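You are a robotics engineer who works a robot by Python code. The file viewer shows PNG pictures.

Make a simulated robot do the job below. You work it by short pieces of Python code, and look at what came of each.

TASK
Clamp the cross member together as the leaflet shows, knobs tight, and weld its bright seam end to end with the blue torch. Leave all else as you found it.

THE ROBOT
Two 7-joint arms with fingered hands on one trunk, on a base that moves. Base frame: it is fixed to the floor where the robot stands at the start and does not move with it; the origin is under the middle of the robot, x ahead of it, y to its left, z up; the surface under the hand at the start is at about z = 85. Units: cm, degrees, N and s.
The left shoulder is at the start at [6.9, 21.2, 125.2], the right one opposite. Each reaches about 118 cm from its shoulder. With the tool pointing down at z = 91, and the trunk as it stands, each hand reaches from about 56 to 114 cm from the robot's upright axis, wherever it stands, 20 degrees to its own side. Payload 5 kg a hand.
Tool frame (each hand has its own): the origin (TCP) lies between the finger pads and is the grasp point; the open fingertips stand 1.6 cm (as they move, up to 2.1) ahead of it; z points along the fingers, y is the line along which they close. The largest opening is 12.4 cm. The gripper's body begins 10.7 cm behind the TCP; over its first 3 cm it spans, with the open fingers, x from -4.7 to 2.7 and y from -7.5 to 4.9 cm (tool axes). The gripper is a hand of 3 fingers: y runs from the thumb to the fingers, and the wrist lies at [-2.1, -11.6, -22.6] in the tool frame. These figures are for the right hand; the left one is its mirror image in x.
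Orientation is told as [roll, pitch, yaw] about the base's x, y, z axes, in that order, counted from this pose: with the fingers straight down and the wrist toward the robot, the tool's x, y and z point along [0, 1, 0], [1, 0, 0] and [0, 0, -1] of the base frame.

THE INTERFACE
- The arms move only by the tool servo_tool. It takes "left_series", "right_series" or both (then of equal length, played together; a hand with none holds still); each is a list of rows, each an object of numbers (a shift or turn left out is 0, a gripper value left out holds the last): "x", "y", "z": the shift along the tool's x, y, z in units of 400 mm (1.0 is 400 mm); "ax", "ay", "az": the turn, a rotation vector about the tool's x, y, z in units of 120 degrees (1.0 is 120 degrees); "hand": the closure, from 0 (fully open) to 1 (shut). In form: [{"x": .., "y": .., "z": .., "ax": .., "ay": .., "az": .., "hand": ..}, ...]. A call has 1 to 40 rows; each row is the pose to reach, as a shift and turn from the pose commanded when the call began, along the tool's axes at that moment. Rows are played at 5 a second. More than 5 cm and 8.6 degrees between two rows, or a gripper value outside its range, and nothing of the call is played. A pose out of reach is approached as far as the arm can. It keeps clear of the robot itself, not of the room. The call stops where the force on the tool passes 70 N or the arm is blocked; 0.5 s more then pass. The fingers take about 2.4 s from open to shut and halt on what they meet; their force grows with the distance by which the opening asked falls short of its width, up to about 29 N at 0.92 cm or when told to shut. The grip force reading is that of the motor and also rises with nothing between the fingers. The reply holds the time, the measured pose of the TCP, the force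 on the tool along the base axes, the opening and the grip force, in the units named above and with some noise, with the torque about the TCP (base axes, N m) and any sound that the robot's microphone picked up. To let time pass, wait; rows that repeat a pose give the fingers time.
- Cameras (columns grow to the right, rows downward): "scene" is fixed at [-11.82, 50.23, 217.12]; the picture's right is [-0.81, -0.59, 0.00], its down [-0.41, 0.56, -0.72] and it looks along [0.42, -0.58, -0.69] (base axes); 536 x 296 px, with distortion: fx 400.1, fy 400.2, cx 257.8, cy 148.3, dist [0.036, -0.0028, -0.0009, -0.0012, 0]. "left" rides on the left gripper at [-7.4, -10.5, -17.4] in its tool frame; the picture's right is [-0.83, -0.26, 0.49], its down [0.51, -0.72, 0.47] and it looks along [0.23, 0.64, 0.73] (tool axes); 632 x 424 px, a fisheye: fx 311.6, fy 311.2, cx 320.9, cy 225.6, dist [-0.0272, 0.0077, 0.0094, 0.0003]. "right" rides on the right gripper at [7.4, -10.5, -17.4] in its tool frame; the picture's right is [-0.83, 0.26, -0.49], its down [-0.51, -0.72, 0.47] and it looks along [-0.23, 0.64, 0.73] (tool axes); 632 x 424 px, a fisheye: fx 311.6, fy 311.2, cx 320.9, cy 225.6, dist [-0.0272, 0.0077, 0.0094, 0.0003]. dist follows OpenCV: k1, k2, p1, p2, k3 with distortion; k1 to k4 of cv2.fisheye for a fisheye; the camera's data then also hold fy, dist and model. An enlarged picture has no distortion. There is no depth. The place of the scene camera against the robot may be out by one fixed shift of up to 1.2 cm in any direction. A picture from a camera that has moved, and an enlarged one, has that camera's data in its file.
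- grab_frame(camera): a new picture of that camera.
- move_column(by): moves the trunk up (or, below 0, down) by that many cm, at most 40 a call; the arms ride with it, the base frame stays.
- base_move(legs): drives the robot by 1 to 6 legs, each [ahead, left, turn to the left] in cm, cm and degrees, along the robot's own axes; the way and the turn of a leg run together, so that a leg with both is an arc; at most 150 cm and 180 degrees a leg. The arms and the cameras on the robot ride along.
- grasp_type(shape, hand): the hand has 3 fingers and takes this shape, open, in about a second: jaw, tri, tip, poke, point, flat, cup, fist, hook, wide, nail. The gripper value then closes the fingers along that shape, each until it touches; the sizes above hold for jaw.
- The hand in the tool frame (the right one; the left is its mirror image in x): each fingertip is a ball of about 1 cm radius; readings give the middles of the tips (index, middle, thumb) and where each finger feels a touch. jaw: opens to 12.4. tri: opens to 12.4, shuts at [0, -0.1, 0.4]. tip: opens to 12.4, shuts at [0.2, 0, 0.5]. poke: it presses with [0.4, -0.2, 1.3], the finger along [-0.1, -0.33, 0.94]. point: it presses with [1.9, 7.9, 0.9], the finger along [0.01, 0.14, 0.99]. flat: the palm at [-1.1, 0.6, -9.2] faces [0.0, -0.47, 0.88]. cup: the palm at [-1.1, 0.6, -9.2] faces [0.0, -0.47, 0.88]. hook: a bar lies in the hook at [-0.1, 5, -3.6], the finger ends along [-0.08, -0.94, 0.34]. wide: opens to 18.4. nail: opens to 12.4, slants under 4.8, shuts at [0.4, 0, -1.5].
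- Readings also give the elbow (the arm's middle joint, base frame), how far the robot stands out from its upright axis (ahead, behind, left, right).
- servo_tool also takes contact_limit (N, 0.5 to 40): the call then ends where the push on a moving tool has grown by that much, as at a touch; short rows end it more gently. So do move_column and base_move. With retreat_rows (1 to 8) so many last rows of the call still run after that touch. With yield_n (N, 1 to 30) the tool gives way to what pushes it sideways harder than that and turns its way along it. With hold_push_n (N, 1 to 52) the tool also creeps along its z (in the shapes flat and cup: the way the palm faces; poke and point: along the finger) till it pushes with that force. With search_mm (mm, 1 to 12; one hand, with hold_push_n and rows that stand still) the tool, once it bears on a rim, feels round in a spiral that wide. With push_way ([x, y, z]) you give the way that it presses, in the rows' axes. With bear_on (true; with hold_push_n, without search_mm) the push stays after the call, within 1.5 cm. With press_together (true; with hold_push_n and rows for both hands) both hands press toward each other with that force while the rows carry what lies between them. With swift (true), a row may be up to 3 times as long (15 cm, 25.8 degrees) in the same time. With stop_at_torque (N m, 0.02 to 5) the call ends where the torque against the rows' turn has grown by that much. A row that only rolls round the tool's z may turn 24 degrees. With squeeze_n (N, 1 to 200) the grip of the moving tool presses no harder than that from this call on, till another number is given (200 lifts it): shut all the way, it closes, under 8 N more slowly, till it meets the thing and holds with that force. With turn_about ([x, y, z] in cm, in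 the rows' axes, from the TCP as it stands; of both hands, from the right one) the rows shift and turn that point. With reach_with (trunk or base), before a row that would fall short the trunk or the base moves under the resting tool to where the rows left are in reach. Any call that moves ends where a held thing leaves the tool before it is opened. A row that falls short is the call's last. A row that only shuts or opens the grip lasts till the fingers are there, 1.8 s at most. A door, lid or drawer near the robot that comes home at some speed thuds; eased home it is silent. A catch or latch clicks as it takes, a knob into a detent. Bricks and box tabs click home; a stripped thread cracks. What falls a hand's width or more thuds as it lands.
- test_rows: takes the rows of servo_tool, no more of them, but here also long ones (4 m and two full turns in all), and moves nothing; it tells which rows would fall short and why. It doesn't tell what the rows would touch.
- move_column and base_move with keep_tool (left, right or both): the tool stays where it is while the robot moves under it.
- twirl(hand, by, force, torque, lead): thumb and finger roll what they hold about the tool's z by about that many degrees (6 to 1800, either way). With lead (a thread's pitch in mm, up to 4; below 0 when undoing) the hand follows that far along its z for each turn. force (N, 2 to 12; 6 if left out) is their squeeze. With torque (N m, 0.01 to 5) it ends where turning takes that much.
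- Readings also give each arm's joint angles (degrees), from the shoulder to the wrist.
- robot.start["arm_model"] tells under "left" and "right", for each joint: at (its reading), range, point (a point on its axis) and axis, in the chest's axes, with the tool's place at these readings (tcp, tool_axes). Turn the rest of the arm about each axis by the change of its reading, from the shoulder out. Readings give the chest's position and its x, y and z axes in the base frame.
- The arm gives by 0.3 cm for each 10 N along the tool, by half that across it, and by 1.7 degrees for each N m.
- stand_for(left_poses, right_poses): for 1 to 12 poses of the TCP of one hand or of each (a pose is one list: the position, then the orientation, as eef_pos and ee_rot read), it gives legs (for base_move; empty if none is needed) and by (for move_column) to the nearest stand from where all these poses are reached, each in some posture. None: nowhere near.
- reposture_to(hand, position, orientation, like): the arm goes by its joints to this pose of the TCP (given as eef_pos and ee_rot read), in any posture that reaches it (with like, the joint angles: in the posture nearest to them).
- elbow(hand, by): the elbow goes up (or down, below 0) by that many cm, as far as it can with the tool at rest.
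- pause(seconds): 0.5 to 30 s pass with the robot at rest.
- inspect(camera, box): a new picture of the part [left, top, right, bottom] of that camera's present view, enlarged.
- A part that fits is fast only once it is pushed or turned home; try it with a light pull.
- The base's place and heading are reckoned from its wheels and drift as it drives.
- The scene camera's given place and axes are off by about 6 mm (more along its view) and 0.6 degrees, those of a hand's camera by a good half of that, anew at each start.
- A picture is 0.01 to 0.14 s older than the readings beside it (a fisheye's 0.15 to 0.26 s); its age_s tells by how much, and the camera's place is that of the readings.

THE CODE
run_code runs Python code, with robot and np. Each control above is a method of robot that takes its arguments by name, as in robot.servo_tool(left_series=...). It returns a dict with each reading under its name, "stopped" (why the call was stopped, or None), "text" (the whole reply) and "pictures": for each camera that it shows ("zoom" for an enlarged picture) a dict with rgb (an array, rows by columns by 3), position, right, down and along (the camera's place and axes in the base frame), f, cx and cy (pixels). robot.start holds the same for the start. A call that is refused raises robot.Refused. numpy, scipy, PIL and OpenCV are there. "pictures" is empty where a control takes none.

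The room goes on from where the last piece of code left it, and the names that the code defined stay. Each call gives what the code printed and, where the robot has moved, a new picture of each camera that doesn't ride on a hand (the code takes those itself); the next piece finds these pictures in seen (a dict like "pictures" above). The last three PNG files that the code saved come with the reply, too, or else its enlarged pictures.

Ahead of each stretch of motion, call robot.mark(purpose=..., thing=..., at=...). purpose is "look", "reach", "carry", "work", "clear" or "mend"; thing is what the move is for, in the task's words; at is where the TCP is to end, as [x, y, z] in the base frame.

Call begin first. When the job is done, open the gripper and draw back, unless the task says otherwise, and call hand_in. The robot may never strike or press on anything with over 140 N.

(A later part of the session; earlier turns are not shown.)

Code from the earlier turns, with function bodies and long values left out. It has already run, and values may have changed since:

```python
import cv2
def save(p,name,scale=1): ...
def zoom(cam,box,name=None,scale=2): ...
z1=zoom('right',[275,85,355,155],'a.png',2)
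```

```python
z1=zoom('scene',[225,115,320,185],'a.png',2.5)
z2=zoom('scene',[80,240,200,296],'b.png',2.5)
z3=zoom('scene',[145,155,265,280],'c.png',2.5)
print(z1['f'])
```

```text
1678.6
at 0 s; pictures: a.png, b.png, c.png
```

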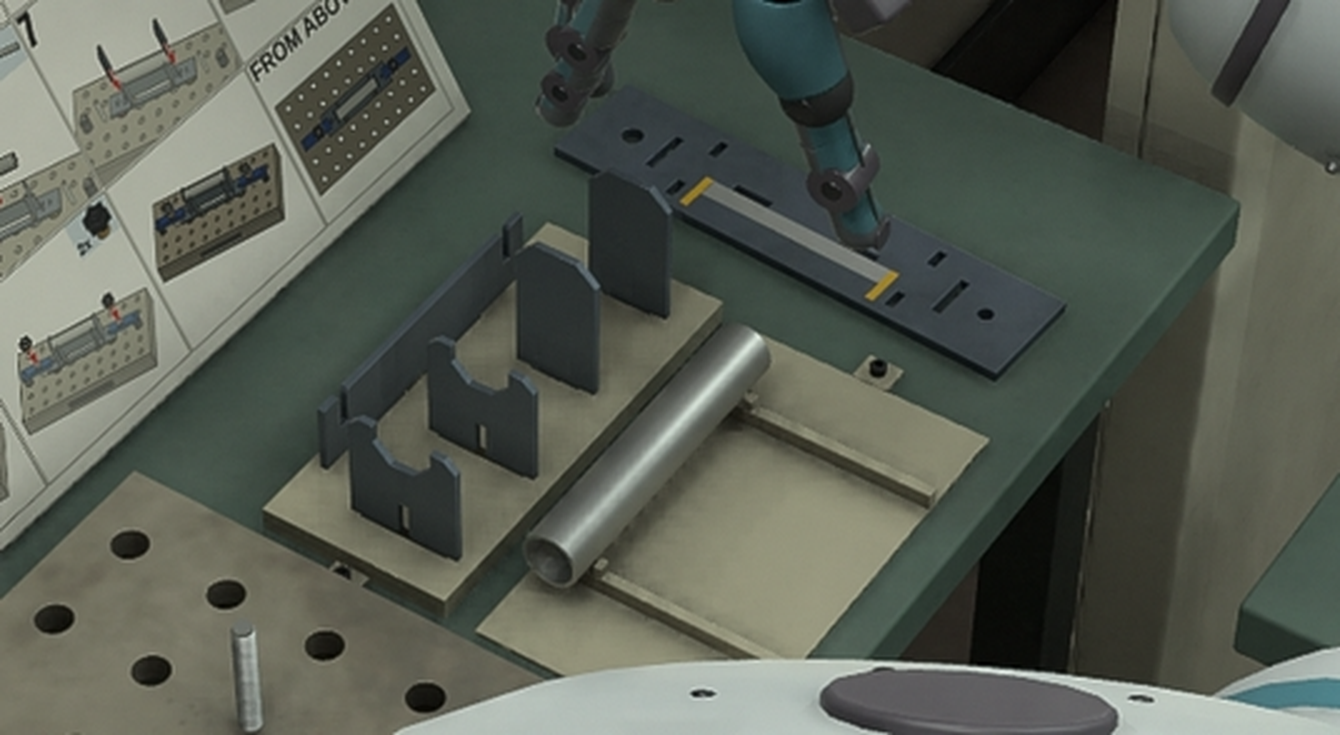

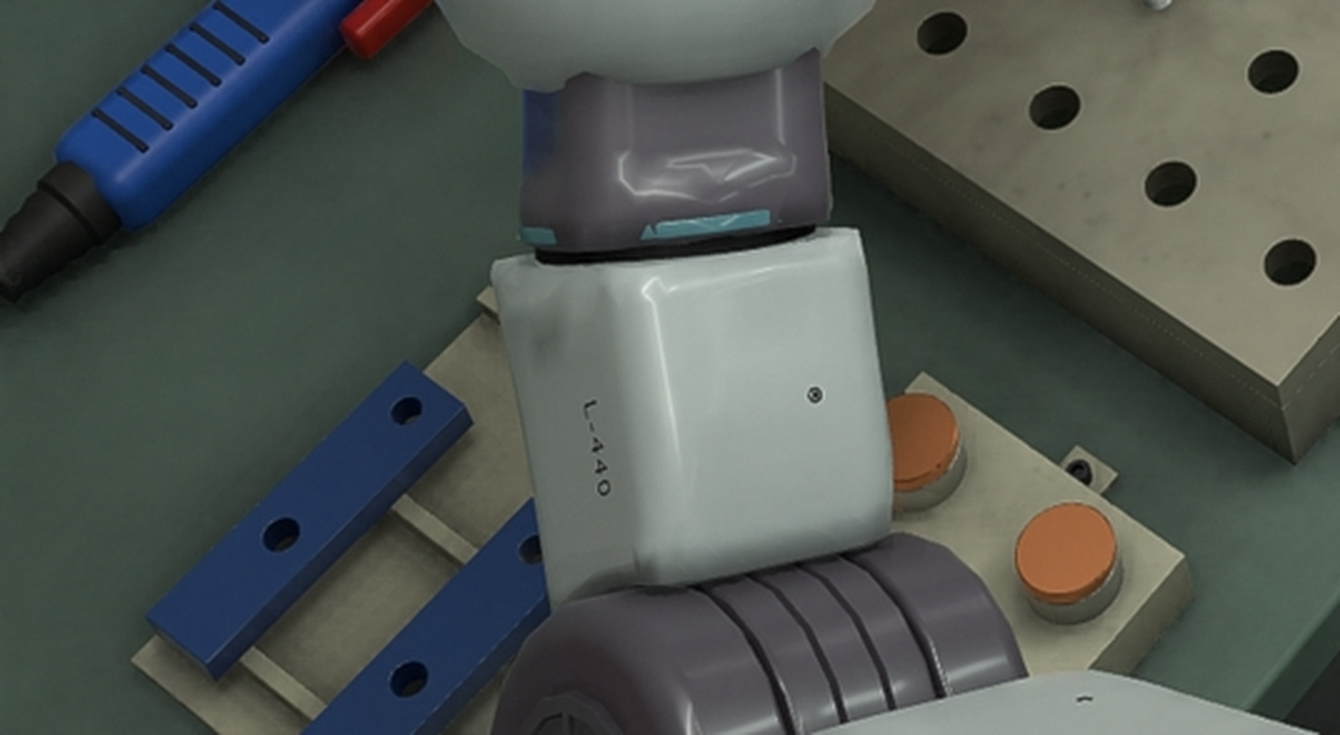

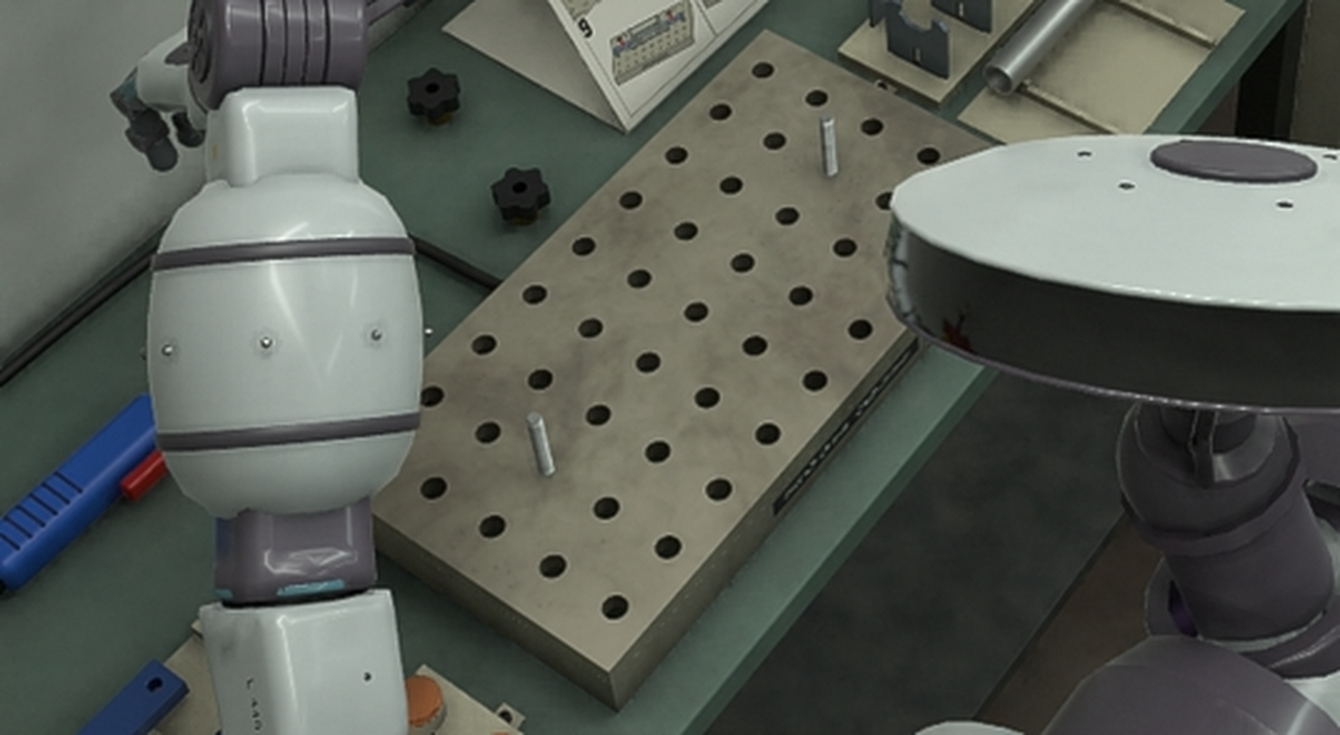

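```python
from scipy.spatial.transform import Rotation as Rot
from scipy.optimize import least_squares
from scipy import ndimage as ndi
np.set_printoptions(precision=2,suppress=True,linewidth=160)
def ray(p,u,v):
    if p.get('model')=='fisheye':
        K=np.array([[p['f'],0,p['cx']],[0,p['fy'],p['cy']],[0,0,1]])
        xy=cv2.fisheye.undistortPoints(np.array([[[u,v]]],float),K,np.array(p['dist'],float))[0,0]
    elif 'dist' in p and p['dist'] is not None:
        K=np.array([[p['f'],0,p['cx']],[0,p.get('fy',p['f']),p['cy']],[0,0,1]])
        xy=cv2.undistortPoints(np.array([[[u,v]]],float),K,np.array(p['dist'],float))[0,0]
    else: xy=np.array([(u-p['cx'])/p['f'],(v-p['cy'])/p['f']])
    d=p['right']*xy[0]+p['down']*xy[1]+p['along']
    return np.array(p['position'],float),d/np.linalg.norm(d)
def onz(p,u,v,z):
    o,d=ray(p,u,v); return o+d*(z-o[2])/d[2]
def proj(p,X):
    X=np.atleast_2d(X)-p['position']; c=np.stack([X@p['right'],X@p['down'],X@p['along']],1)
    if p.get('model')=='fisheye':
        r=np.hypot(c[:,0],c[:,1]); th=np.arctan2(r,c[:,2]); k=p['dist']
        td=th*(1+k[0]*th**2+k[1]*th**4+k[2]*th**6+k[3]*th**8)
        return np.stack([p['cx']+p['f']*td*c[:,0]/r,p['cy']+p['fy']*td*c[:,1]/r],1)
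    if 'dist' in p and p['dist'] is not None:
        K=np.array([[p['f'],0,p['cx']],[0,p.get('fy',p['f']),p['cy']],[0,0,1]])
        return cv2.projectPoints(c,np.zeros(3),np.zeros(3),K,np.array(p['dist'],float))[0][:,0]
    return np.stack([p['cx']+p['f']*c[:,0]/c[:,2],p['cy']+p['f']*c[:,1]/c[:,2]],1)
def tri(rays):
    A=np.zeros((3,3));b=np.zeros(3)
    for o,d in rays:
        M=np.eye(3)-np.outer(d,d);A+=M;b+=M@o
    X=np.linalg.solve(A,b)
    return X,[np.linalg.norm(np.cross(X-o,d)) for o,d in rays]
zs=z3
def blobs(p,thr=45,amin=20,amax=3000):
    g=cv2.cvtColor(p['rgb'],cv2.COLOR_RGB2GRAY)
    lab,n=ndi.label(g<thr); out=[]
    for i,s in enumerate(ndi.find_objects(lab)):
        m=lab[s]==i+1; a=m.sum()
        if amin<a<amax and m.mean()>0.6:
            c=ndi.center_of_mass(m); out.append((c[1]+s[1].start,c[0]+s[0].start,a))
    return out
print({k:v for k,v in zs.items() if k!='rgb'})
for u,v,a in blobs(zs,55): print(round(u*2.5),round(v*2.5),a,onz(zs,u,v,89))
print(robot.start['arm_model'])
```

```text
{'position': array([-11.82,  50.23, 217.12]), 'right': array([-0.81, -0.59,  0.  ]), 'down': array([-0.41,  0.56, -0.72]), 'along': array([ 0.42, -0.58, -0.69]), 'f': 942.4, 'cx': 391.7, 'cy': -15.8, 'age_s': 0.102}
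966 11 189 [ 63.94 -52.83  89.  ]
1281 85 2125 [ 40.41 -60.28  89.  ]
762 69 38 [ 72.75 -38.89  89.  ]
432 101 489 [ 90.41 -22.11  89.  ]
816 97 37 [ 67.65 -39.05  89.  ]
719 111 40 [ 72.56 -33.73  89.  ]
871 126 41 [ 62.59 -39.16  89.  ]
774 140 40 [ 67.46 -33.88  89.  ]
676 154 39 [ 72.37 -28.71  89.  ]
928 155 49 [ 57.53 -39.32  89.  ]
519 203 553 [ 78.35 -18.73  89.  ]
730 184 43 [ 67.34 -28.81  89.  ]
630 199 46 [ 72.19 -23.55  89.  ]
883 200 27 [ 57.56 -34.08  89.  ]
787 215 44 [ 62.23 -28.96  89.  ]
685 230 48 [ 67.13 -23.73  89.  ]
583 245 50 [ 72.02 -18.5   89.  ]
844 247 48 [ 57.16 -29.1   89.  ]
742 262 46 [ 62.07 -23.84  89.  ]
638 278 49 [ 66.96 -18.63  89.  ]
534 293 51 [ 71.86 -13.44  89.  ]
800 295 52 [ 57.   -23.97  89.  ]
695 311 49 [ 61.92 -18.77  89.  ]
590 327 52 [ 66.76 -13.54  89.  ]
860 328 55 [ 51.95 -24.16  89.  ]
483 344 54 [71.65 -8.31 89.  ]
754 345 55 [ 56.86 -18.9   89.  ]
647 361 54 [ 61.74 -13.68  89.  ]
540 378 59 [66.59 -8.46 89.  ]
814 380 56 [ 51.77 -19.07  89.  ]
431 395 55 [71.44 -3.27 89.  ]
706 397 58 [ 56.69 -13.83  89.  ]
597 414 59 [61.57 -8.59 89.  ]
487 431 60 [66.45 -3.38 89.  ]
767 433 56 [ 51.6  -13.94  89.  ]
657 451 57 [56.49 -8.73 89.  ]
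432 487 72 [66.26  1.7  89.  ]
1323 500 199 [ 19.78 -30.68  89.  ]
718 489 62 [51.43 -8.87 89.  ]
605 507 62 [56.35 -3.67 89.  ]
491 525 70 [61.22  1.55 89.  ]
667 546 67 [51.28 -3.8  89.  ]
551 565 70 [56.19  1.42 89.  ]
614 606 71 [51.12  1.25 89.  ]
{'left': {'at': [79.45, 7.58, -37.26, 91.37, 15.94, -99.82, 37.72], 'range': [[-66.0, 170.0], [-23.0, 147.0], [-147.0, 147.0], [2.0, 144.0], [-164.0, 164.0], [-115.0, 115.0], [-172.0, 172.0]], 'point': [[2.0, 12.79, 0.0], [2.0, 21.17, 0.0], [15.98, 23.07, -2.6], [49.42, 25.33, -5.92], [55.78, 17.23, 4.4], [61.81, -0.88, 27.58], [66.72, -0.88, 25.09]], 'axis': [[0.0, -1.0, 0.0], [0.1831, 0.0, 0.9831], [-0.9745, -0.1319, 0.1815], [-0.0076, -0.789, -0.6144], [-0.2008, 0.6031, -0.772], [-0.2762, -0.7909, -0.546], [-0.8919, -0.0007, 0.4523]], 'slides': [False, False, False, False, False, False, False], 'tcp': [82.13, -3.0, 12.43], 'tool_axes': [[-0.0006, 1.0, 0.0004], [0.898, 0.0004, 0.4401], [0.4401, 0.0007, -0.898]]}, 'right': {'at': [1.16, 72.03, 36.88, 111.1, 71.71, -69.16, 10.45], 'range': [[-66.0, 170.0], [-23.0, 147.0], [-147.0, 147.0], [2.0, 144.0], [-164.0, 164.0], [-115.0, 115.0], [-172.0, 172.0]], 'point': [[2.0, -12.8, 0.0], [2.0, -21.17, 0.0], [2.09, -34.83, -4.43], [5.13, -67.34, -12.65], [16.53, -68.37, -3.62], [38.54, -63.28, 16.16], [43.45, -63.28, 13.67]], 'axis': [[0.0, -1.0, 0.0], [-0.9998, 0.0, -0.0202], [0.0062, -0.9512, -0.3085], [-0.6154, -0.2468, 0.7485], [0.7331, 0.1696, 0.6587], [0.0818, -0.9834, 0.1622], [0.8919, -0.0004, -0.4523]], 'slides': [False, False, False, False, False, False, False], 'tcp': [58.86, -61.16, 1.0], 'tool_axes': [[0.0002, 1.0, -0.0005], [0.898, 0.0, 0.4401], [0.4401, -0.0006, -0.898]]}}
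at 0 s; pictures: none, as the robot has not moved
```

```python
z1=zoom('left',[170,290,480,424],'a.png',2)
z2=zoom('left',[60,340,200,424],'b.png',2)
z3=zoom('left',[470,150,600,330],'c.png',2)
print(z1['f'])
```

```text
480.8
at 0 s; pictures: a.png, b.png, c.png
```

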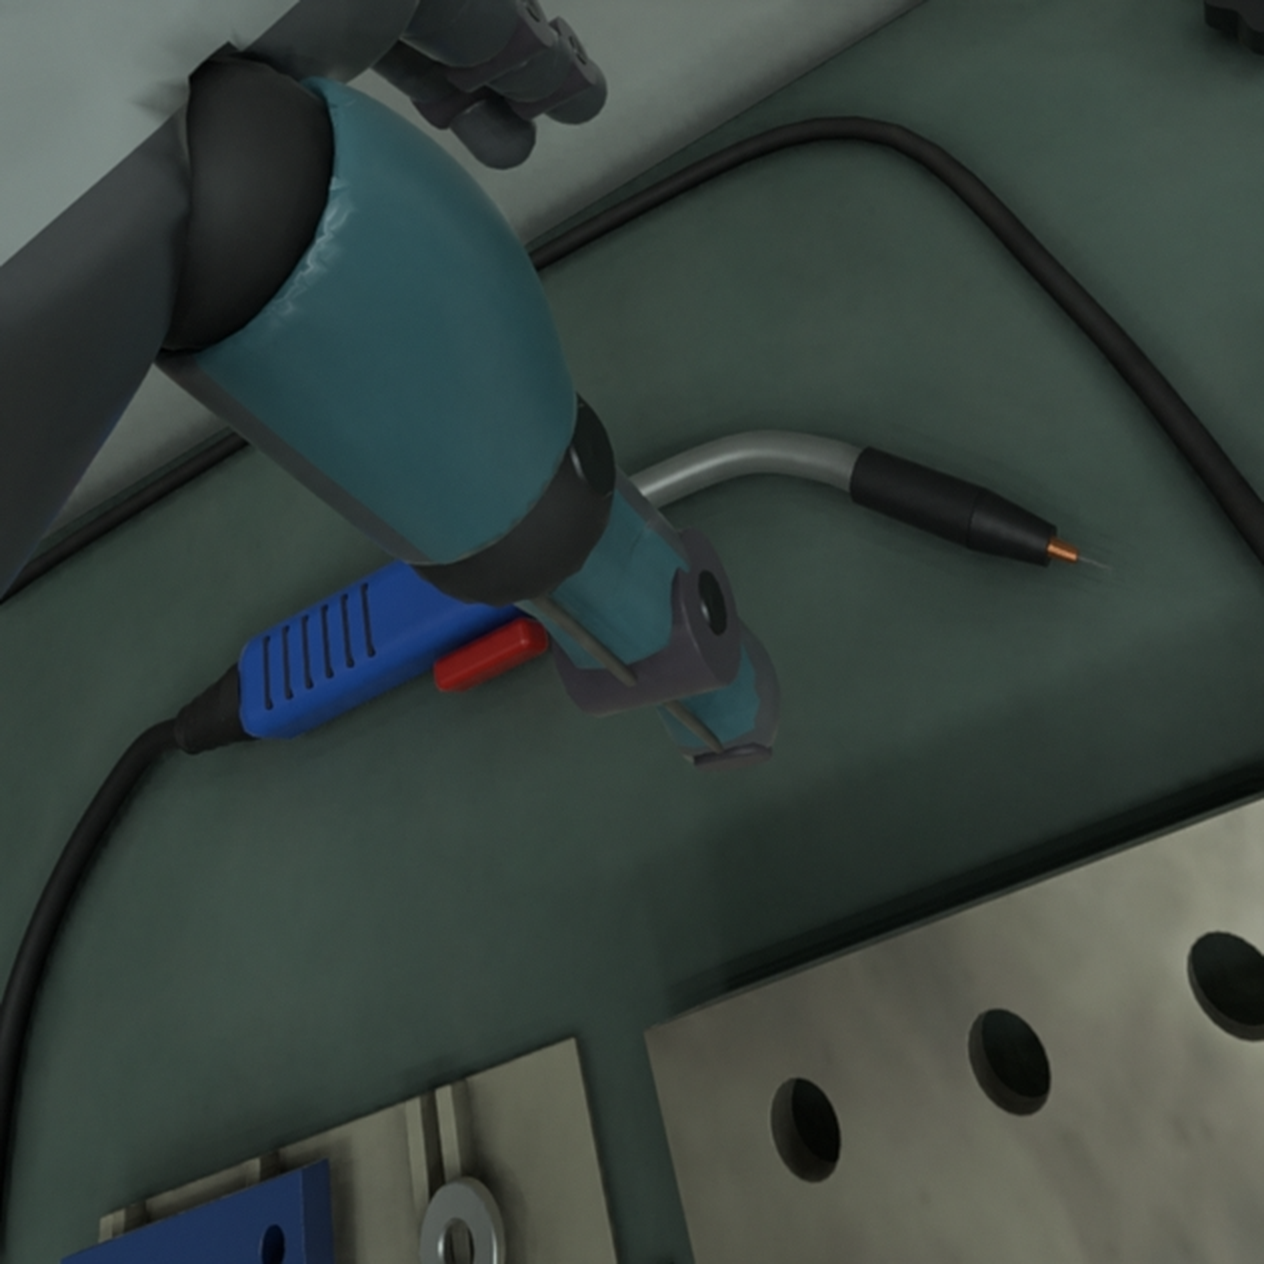

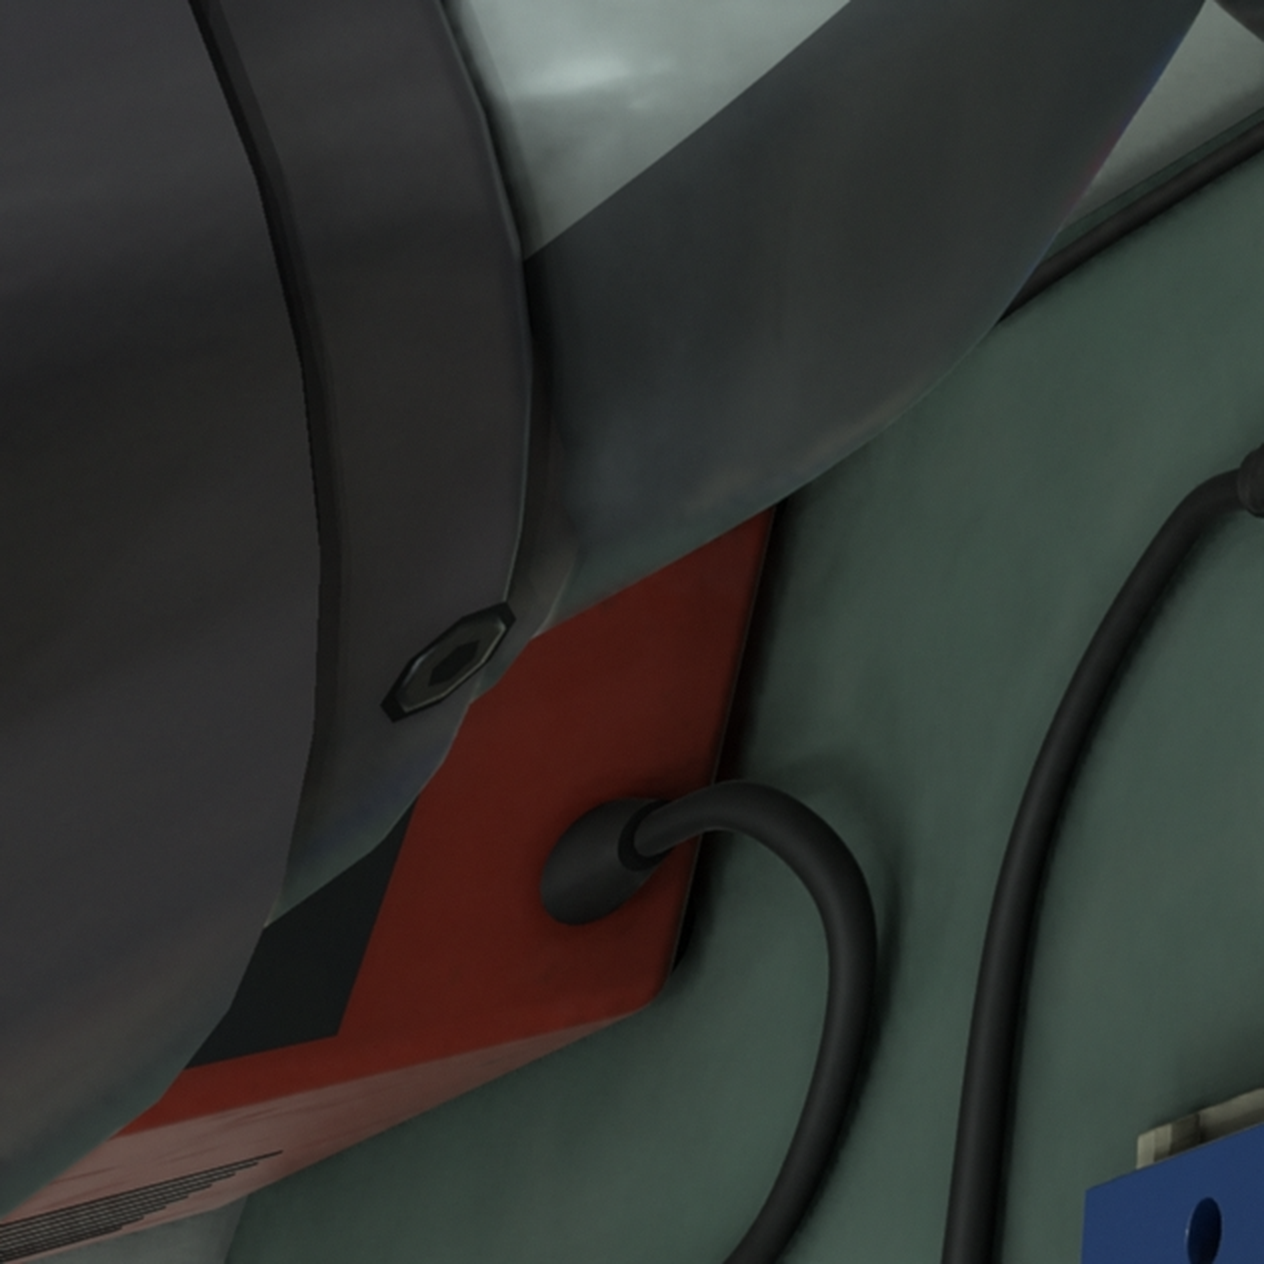

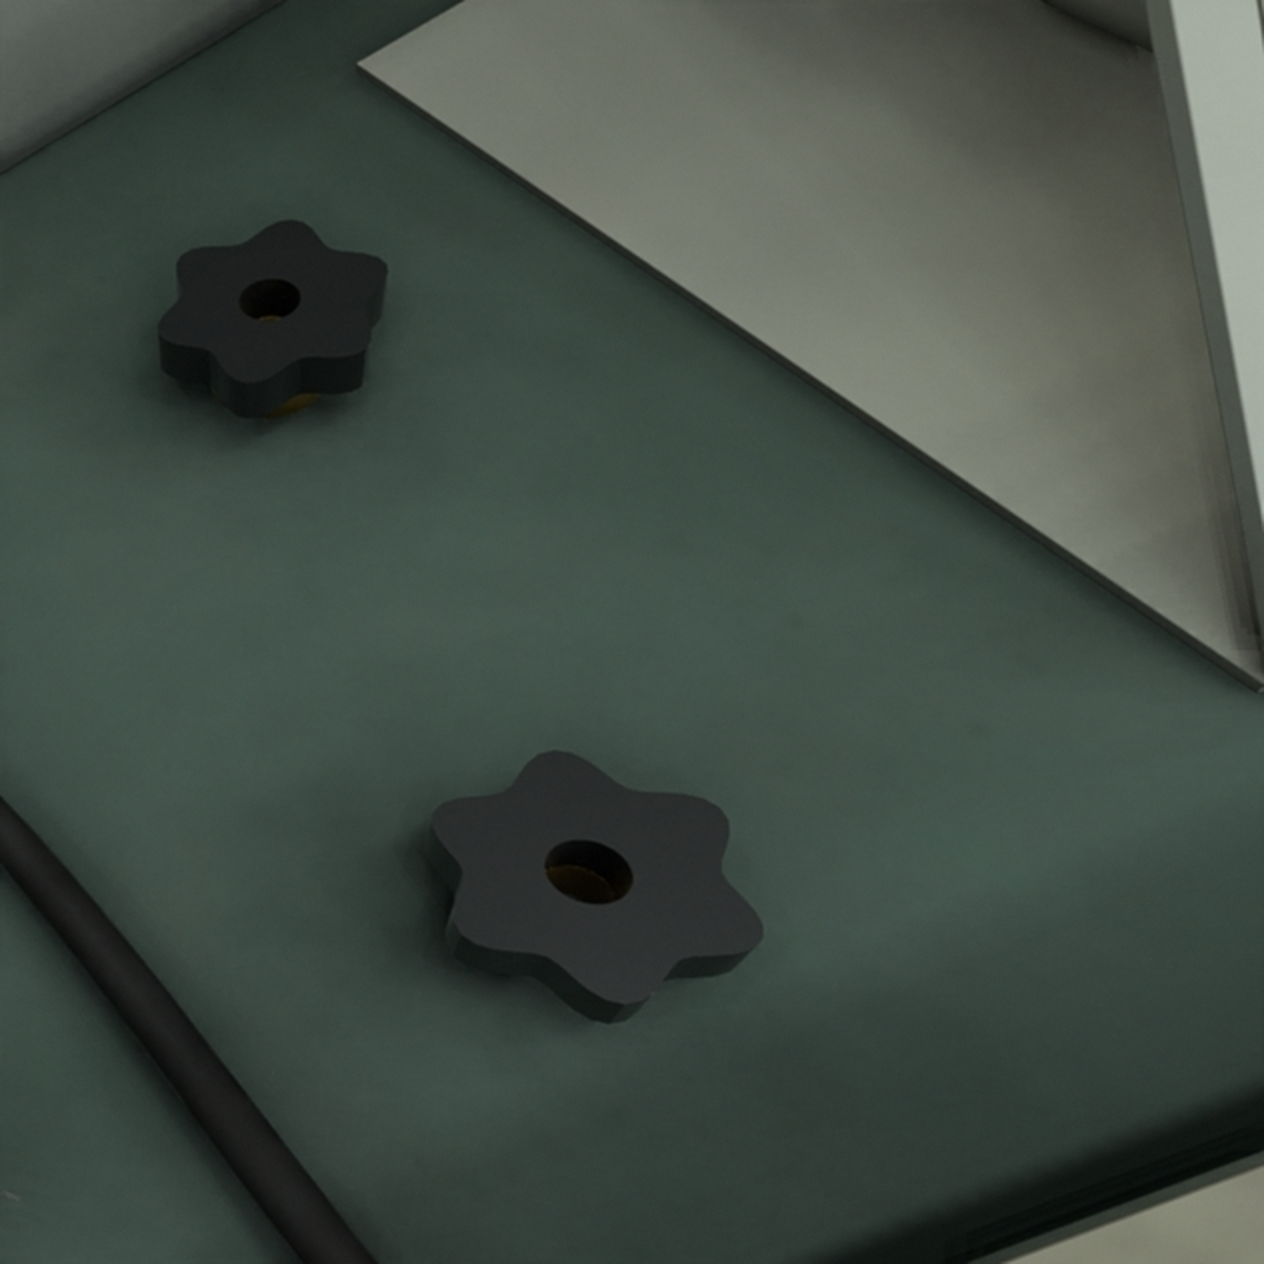

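```python
z1=zoom('right',[140,175,345,340],'a.png',2)
z2=zoom('right',[270,330,400,424],'b.png',2)
z3=zoom('right',[0,30,190,320],'c.png',2)
print(z1['f'])
```

```text
805.6
at 0 s; pictures: a.png, b.png, c.png
```

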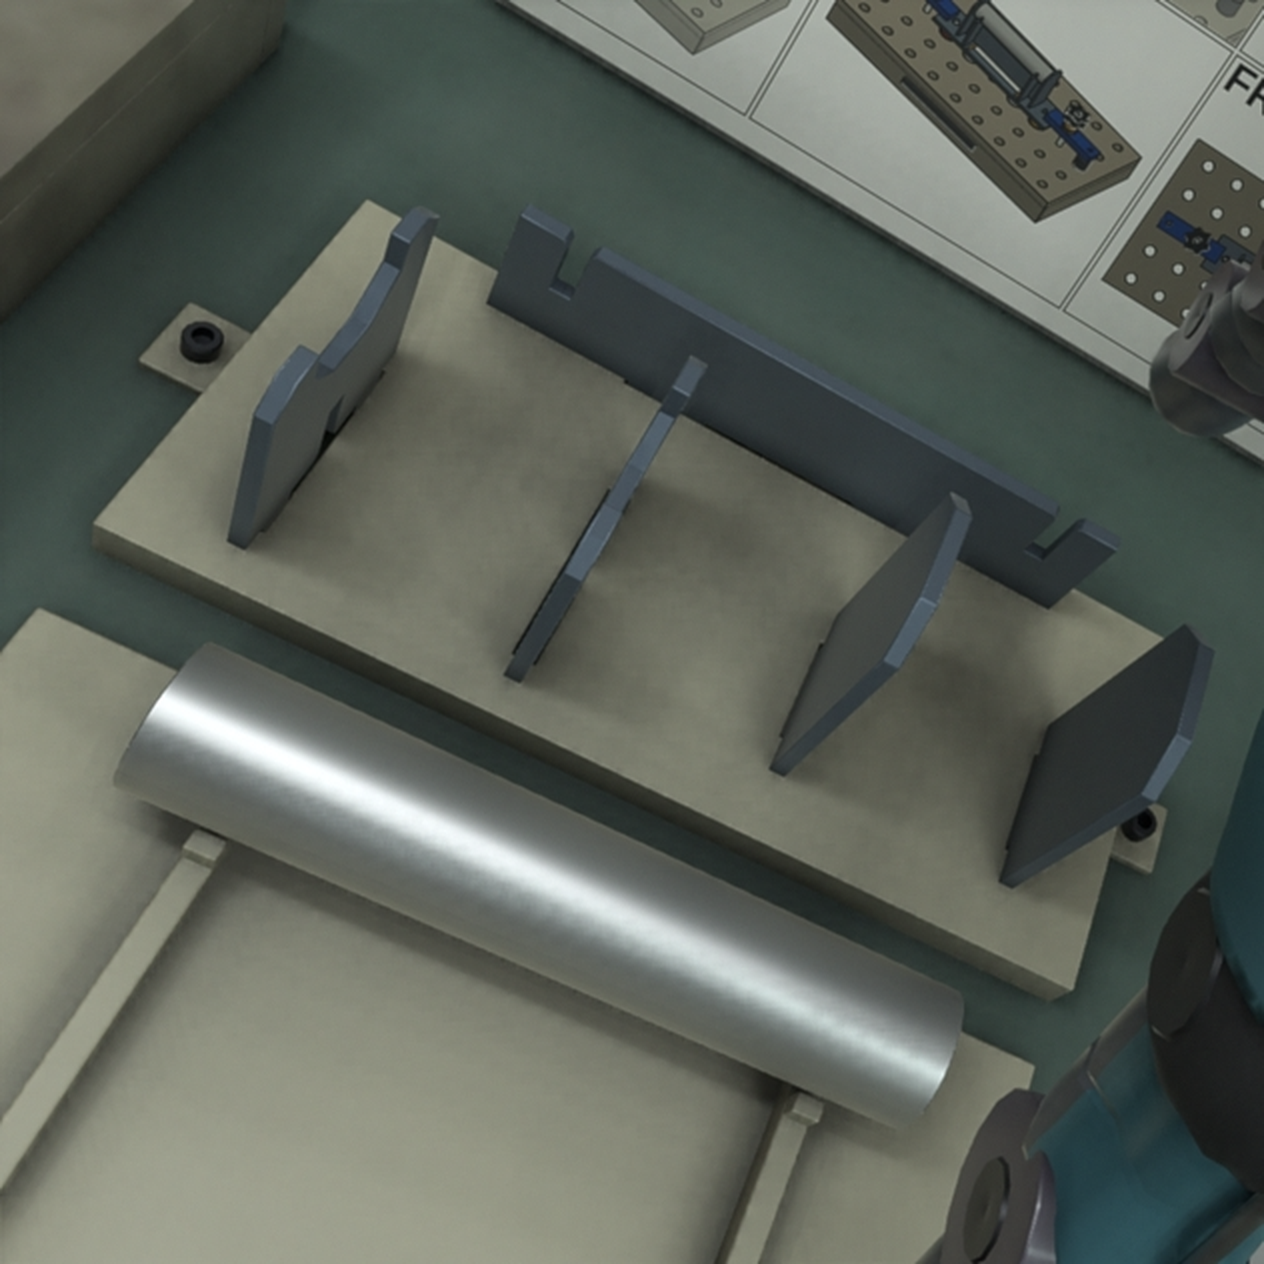

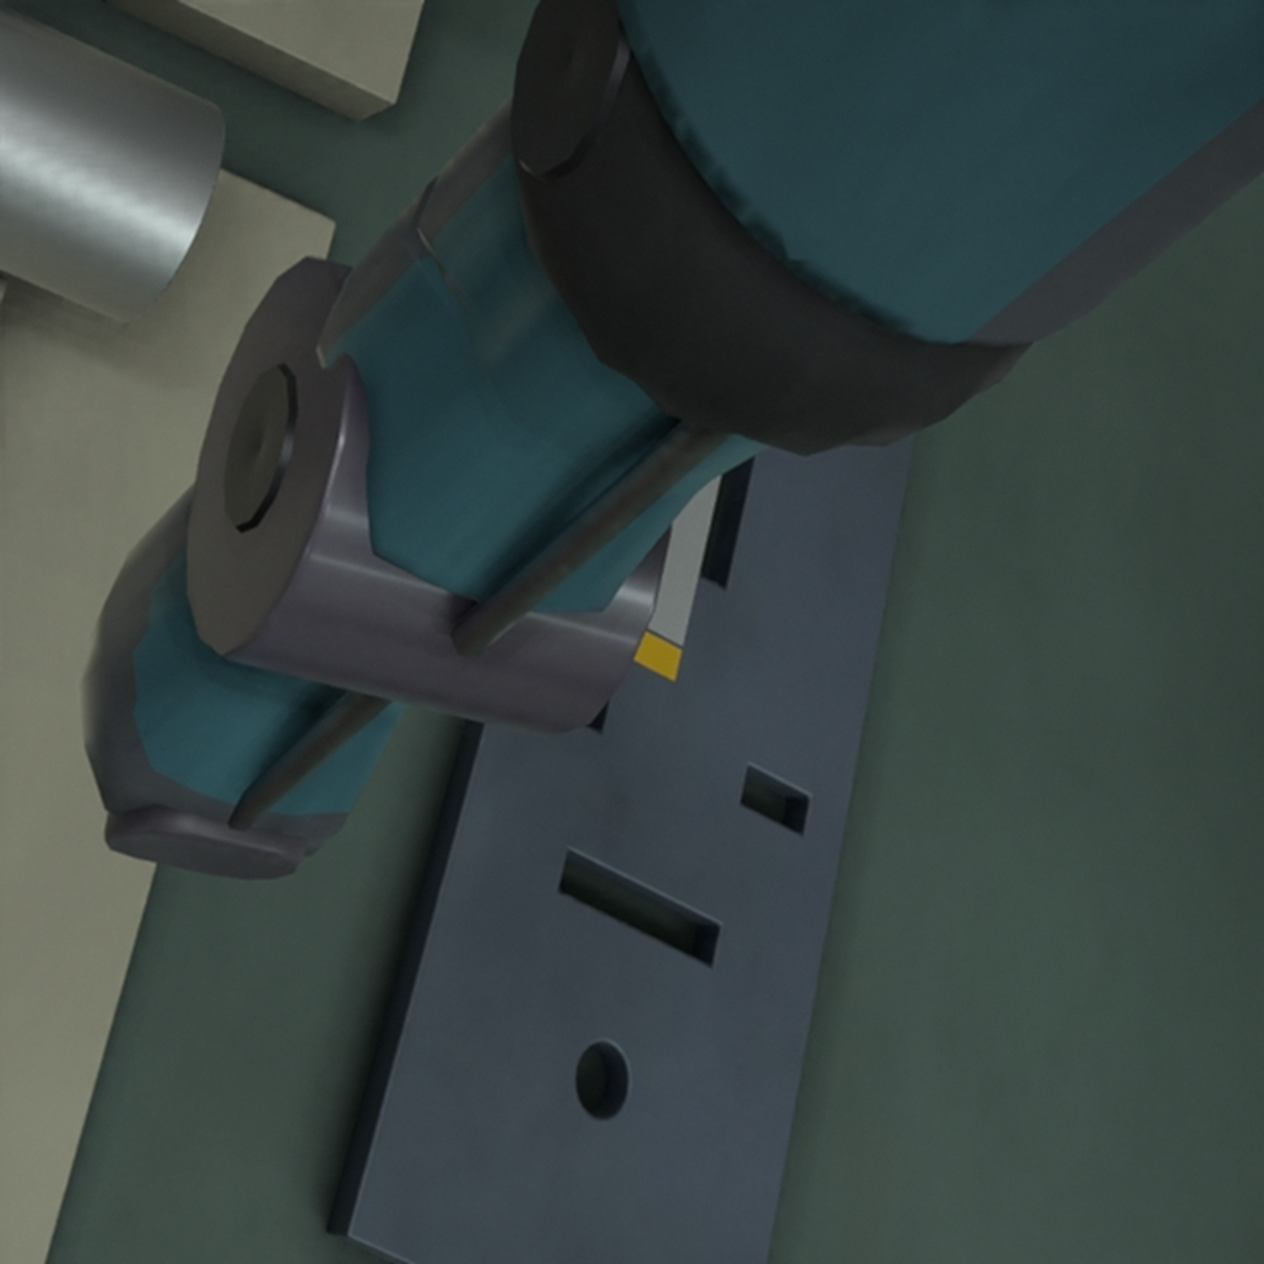

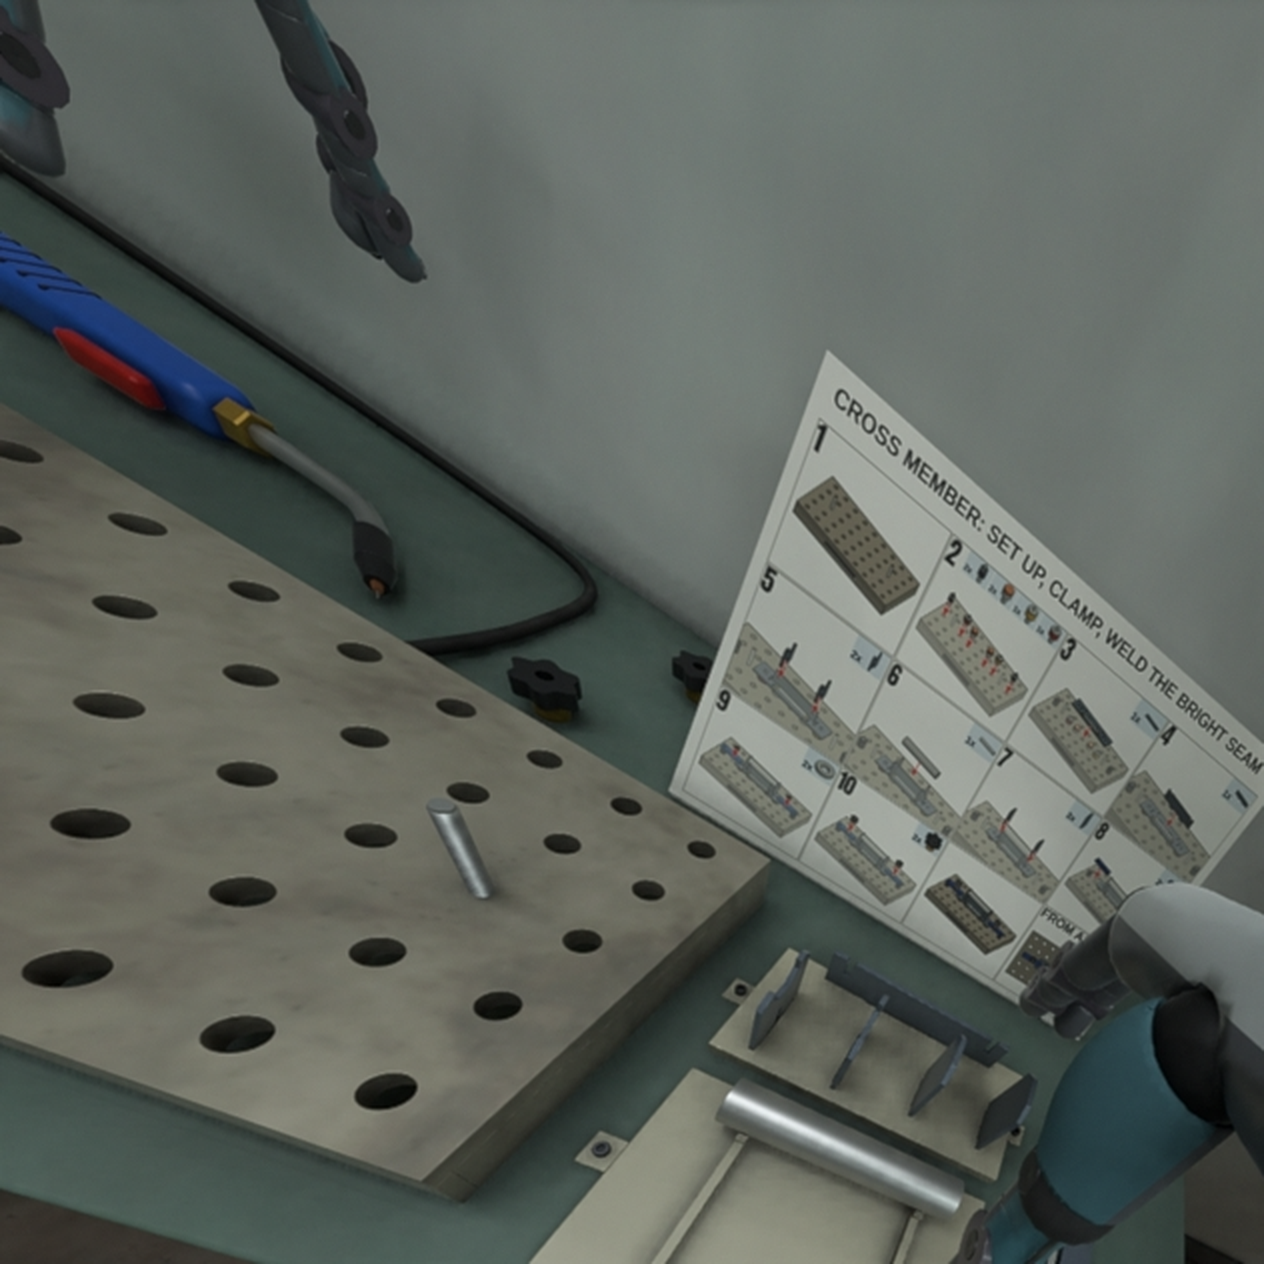

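```python
R0=np.array([[0,1,0],[1,0,0],[0,0,-1]],float).T
def Rtool(rpy): return Rot.from_euler('xyz',rpy,degrees=True).as_matrix()@R0
def rpy_of(R): return Rot.from_matrix(R@R0.T).as_euler('xyz',degrees=True)
S=dict(robot.start)
CAL={'left':np.zeros(6),'right':np.zeros(6),'scene':np.zeros(6)}
def corr(p,cal=None):
    c=(cal or CAL)[p['cam']]; q=dict(p); R=p['Rt']
    D=R@Rot.from_rotvec(np.radians(c[3:])).as_matrix()@R.T
    q['position']=p['raw'][0]+R@c[:3]
    M=np.stack(p['raw'][1:],1); U,_,Vt=np.linalg.svd(M); M=D@(U@Vt)
    q['right'],q['down'],q['along']=M.T
    return q
def tag(p,cam):
    p=dict(p); p['cam']=cam
    p['Rt']=np.eye(3) if cam=='scene' else Rtool(S[cam+'_ee_rot'])
    p['Pt']=np.zeros(3) if cam=='scene' else np.array(S[cam+'_eef_pos'],float)
    p['raw']=[np.array(p[k],float) for k in ('position','right','down','along')]
    return corr(p)
def grab(cam,name=None,scale=2):
    p=tag(robot.grab_frame(camera=cam)['pictures'][cam],cam)
    if name: save(p,name,scale)
    return p
def zoom(cam,box,name=None,scale=2):
    p=tag(robot.inspect(camera=cam,box=[int(round(b)) for b in box])['pictures']['zoom'],cam)
    if name: save(p,name,scale)
    return p
def snap(cam,X,half=55,name=None,scale=2,full=None):
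    f=full or grab(cam); u,v=proj(f,np.array(X,float))[0]; H,W=f['rgb'].shape[:2]
    hv=half if cam!='scene' else half*H/W
    box=[max(0,min(u-half,W-12)),max(0,min(v-hv,H-12)),min(W,max(u+half,12)),min(H,max(v+hv,12))]
    return zoom(cam,box,name,scale)
def ortho(p,c,size,res=0.02,U=(0,-1,0),V=(-1,0,0)):
    # image right = U, image down = V
    sx,sy=(size,size) if np.isscalar(size) else size
    nx,ny=int(round(sx/res))+1,int(round(sy/res))+1
    a=(np.arange(nx)-(nx-1)/2)*res; b=(np.arange(ny)-(ny-1)/2)*res
    A,B=np.meshgrid(a,b); U=np.array(U,float);V=np.array(V,float)
    X=np.array(c,float)+A[...,None]*U+B[...,None]*V
    uv=proj(p,X.reshape(-1,3)).reshape(ny,nx,2).astype(np.float32)
    return cv2.remap(p['rgb'],uv[...,0],uv[...,1],cv2.INTER_CUBIC)
def samp(p,X,ch=None):
    uv=proj(p,X.reshape(-1,3)); g=p['rgb'].astype(float); g=g.mean(2) if ch is None else g@np.array(ch,float)
    return ndi.map_coordinates(g,[uv[:,1],uv[:,0]],order=1,cval=np.nan).reshape(X.shape[:-1])
def fitcirc(p,c,r0,w=0.3,sign=1,ch=None,it=3,n=48,fixr=False):
    c=np.array(c,float).copy(); th=np.linspace(0,2*np.pi,n,endpoint=False); D=np.stack([np.cos(th),np.sin(th),0*th],1)
    for k in range(it):
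        rs=np.linspace(r0-w,r0+w,61); I=samp(p,c+rs[None,:,None]*D[:,None,:],ch)
        if np.isnan(I).any(): return None
        G=ndi.gaussian_filter1d(I,2,axis=1,order=1,mode='nearest'); G=np.abs(G) if sign==0 else sign*G
        j=G[:,1:-1].argmax(1)+1; i=np.arange(n); a,b,cc=G[i,j-1],G[i,j],G[i,j+1]
        rr=rs[j]+np.clip(0.5*(a-cc)/(a-2*b+cc-1e-9),-1,1)*(rs[1]-rs[0]); P=c[:2]+rr[:,None]*D[:,:2]
        s=least_squares(lambda x:np.hypot(*(P-x[:2]).T)-(r0 if fixr else x[2]),[*c[:2],r0],loss='cauchy',f_scale=0.02)
        c[:2]=s.x[:2]; r0=r0 if fixr else s.x[2]; w=max(w*0.6,0.12)
    return c,r0,np.median(np.abs(s.fun))
FX=np.array([60.6,-17.65,91.1,-1.9,5.0])
def hole(i,j,F=None,dz=0):  # i: +x (away) -2..2 ; j: +y (left) -4..4
    F=FX if F is None else F; a=np.radians(F[3])
    return np.array([F[0]+F[4]*(i*np.cos(a)-j*np.sin(a)),F[1]+F[4]*(i*np.sin(a)+j*np.cos(a)),F[2]+dz])
OBS=[]
def findholes(p,skip=(),add=True,win=1.6,verbose=False):
    out=[]
    for i in range(-2,3):
        for j in range(-4,5):
            if (i,j) in skip or (i==0 and abs(j)==3): continue
            X=hole(i,j)
            if (X-p['position'])@p['along']<5: continue
            uv=proj(p,X)[0]; H,W=p['rgb'].shape[:2]
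            if not(5<uv[0]<W-5 and 5<uv[1]<H-5): continue
            o=ortho(p,X,2*win+1.6,0.05).mean(2).astype(np.float32)
            yy,xx=np.mgrid[-22:23,-22:23]; T=(np.hypot(xx,yy)>16).astype(np.float32)
            m=cv2.matchTemplate(o,T,cv2.TM_CCOEFF_NORMED); _,mx,_,loc=cv2.minMaxLoc(m)
            if mx<0.8: continue
            h=(o.shape[0]-1)/2; X=X+np.array([-(loc[1]+22-h)*0.05,-(loc[0]+22-h)*0.05,0])
            f=fitcirc(p,X,0.8,0.25)
            if f is None or f[2]>0.03 or abs(f[1]-0.8)>0.12: continue
            out.append((dict((k,v) for k,v in p.items() if k!='rgb'),(i,j),proj(p,f[0])[0]))
            if verbose: print((i,j),f[0]-hole(i,j),round(f[1],3),round(f[2],3))
    if add: OBS.extend(out)
    return out
fs=grab('scene')
for (i,j) in [(1,3),(-1,3),(1,0),(-1,0),(1,-3),(-1,-2)]:
    p=snap('scene',hole(i,j),45,full=fs); print('scene',len(findholes(p,verbose=(i,j)==(1,0))))
fr=grab('right')
for (i,j) in [(1,-3),(-1,-3),(1,-1),(-1,-1),(1,2)]:
    p=snap('right',hole(i,j),55,full=fr); print('right',len(findholes(p,verbose=(i,j)==(1,-3))))
fl=grab('left')
for (i,j) in [(2,3),(2,1),(2,-1),(2,-3)]:
    p=snap('left',hole(i,j),70,full=fl); print('left',len(findholes(p,verbose=True)))
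```

```text
scene 16
scene 15
(-2, -1) [ 0.41 -0.59  0.  ] 0.81 0.007
(-2, 0) [ 0.08 -0.57  0.  ] 0.819 0.006
(-1, -2) [ 0.73 -0.3   0.  ] 0.814 0.007
(-1, -1) [ 0.39 -0.28  0.  ] 0.816 0.005
(-1, 0) [ 0.06 -0.28  0.  ] 0.82 0.008
(-1, 1) [-0.27 -0.27  0.  ] 0.814 0.007
(0, -2) [ 0.7 -0.   0. ] 0.813 0.011
(0, -1) [0.38 0.02 0.  ] 0.817 0.008
(0, 0) [0.03 0.03 0.  ] 0.813 0.008
(0, 1) [-0.3   0.03  0.  ] 0.82 0.006
(1, -3) [1.02 0.28 0.  ] 0.817 0.008
(1, -2) [0.69 0.3  0.  ] 0.819 0.009
(1, -1) [0.34 0.32 0.  ] 0.815 0.01
(1, 0) [0.01 0.33 0.  ] 0.814 0.007
(1, 1) [-0.33  0.34  0.  ] 0.813 0.008
(1, 2) [-0.67  0.34  0.  ] 0.815 0.007
(2, -2) [0.67 0.6  0.  ] 0.816 0.009
(2, -1) [0.33 0.62 0.  ] 0.815 0.008
(2, 0) [-0.01  0.63  0.  ] 0.813 0.007
(2, 1) [-0.36  0.63  0.  ] 0.814 0.008
(2, 2) [-0.7   0.64  0.  ] 0.813 0.008
(2, 3) [-1.03  0.63  0.  ] 0.813 0.008
scene 22
scene 19
scene 14
scene 17
(0, -4) [ 0.74 -1.1   0.  ] 0.779 0.004
(1, -4) [ 0.45 -0.83  0.  ] 0.772 0.005
(1, -3) [ 0.17 -1.1   0.  ] 0.776 0.005
(1, -2) [-0.11 -1.37  0.  ] 0.776 0.006
(2, -3) [-0.13 -0.83  0.  ] 0.772 0.005
(2, -2) [-0.41 -1.1   0.  ] 0.774 0.007
(2, -1) [-0.69 -1.37  0.  ] 0.774 0.005
right 7
right 1
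right 6
right 0
right 1
(2, 2) [-0.43  0.55  0.  ] 0.807 0.003
left 1
(1, 1) [0.01 0.49 0.  ] 0.803 0.003
(2, 0) [0.08 0.93 0.  ] 0.801 0.004
(2, 1) [-0.17  0.74  0.  ] 0.801 0.004
(2, 2) [-0.43  0.56  0.  ] 0.801 0.004
left 4
(0, 1) [0.19 0.23 0.  ] 0.803 0.005
(0, 2) [-0.07  0.05  0.  ] 0.802 0.004
(0, 4) [-0.59 -0.29  0.  ] 0.799 0.005
(1, 0) [0.27 0.67 0.  ] 0.798 0.004
(1, 1) [0.02 0.49 0.  ] 0.8 0.005
(1, 2) [-0.24  0.31  0.  ] 0.796 0.004
(1, 3) [-0.5   0.13  0.  ] 0.796 0.006
(1, 4) [-0.75 -0.04  0.  ] 0.795 0.006
(2, -2) [0.6  1.33 0.  ] 0.793 0.007
(2, -1) [0.35 1.13 0.  ] 0.793 0.007
(2, 0) [0.09 0.93 0.  ] 0.796 0.006
(2, 1) [-0.16  0.74  0.  ] 0.795 0.004
(2, 2) [-0.41  0.56  0.  ] 0.792 0.006
(2, 3) [-0.67  0.38  0.  ] 0.791 0.007
left 14
left 0
at 0 s; pictures: 038_zoom.png, 039_zoom.png, 040_zoom.png
```

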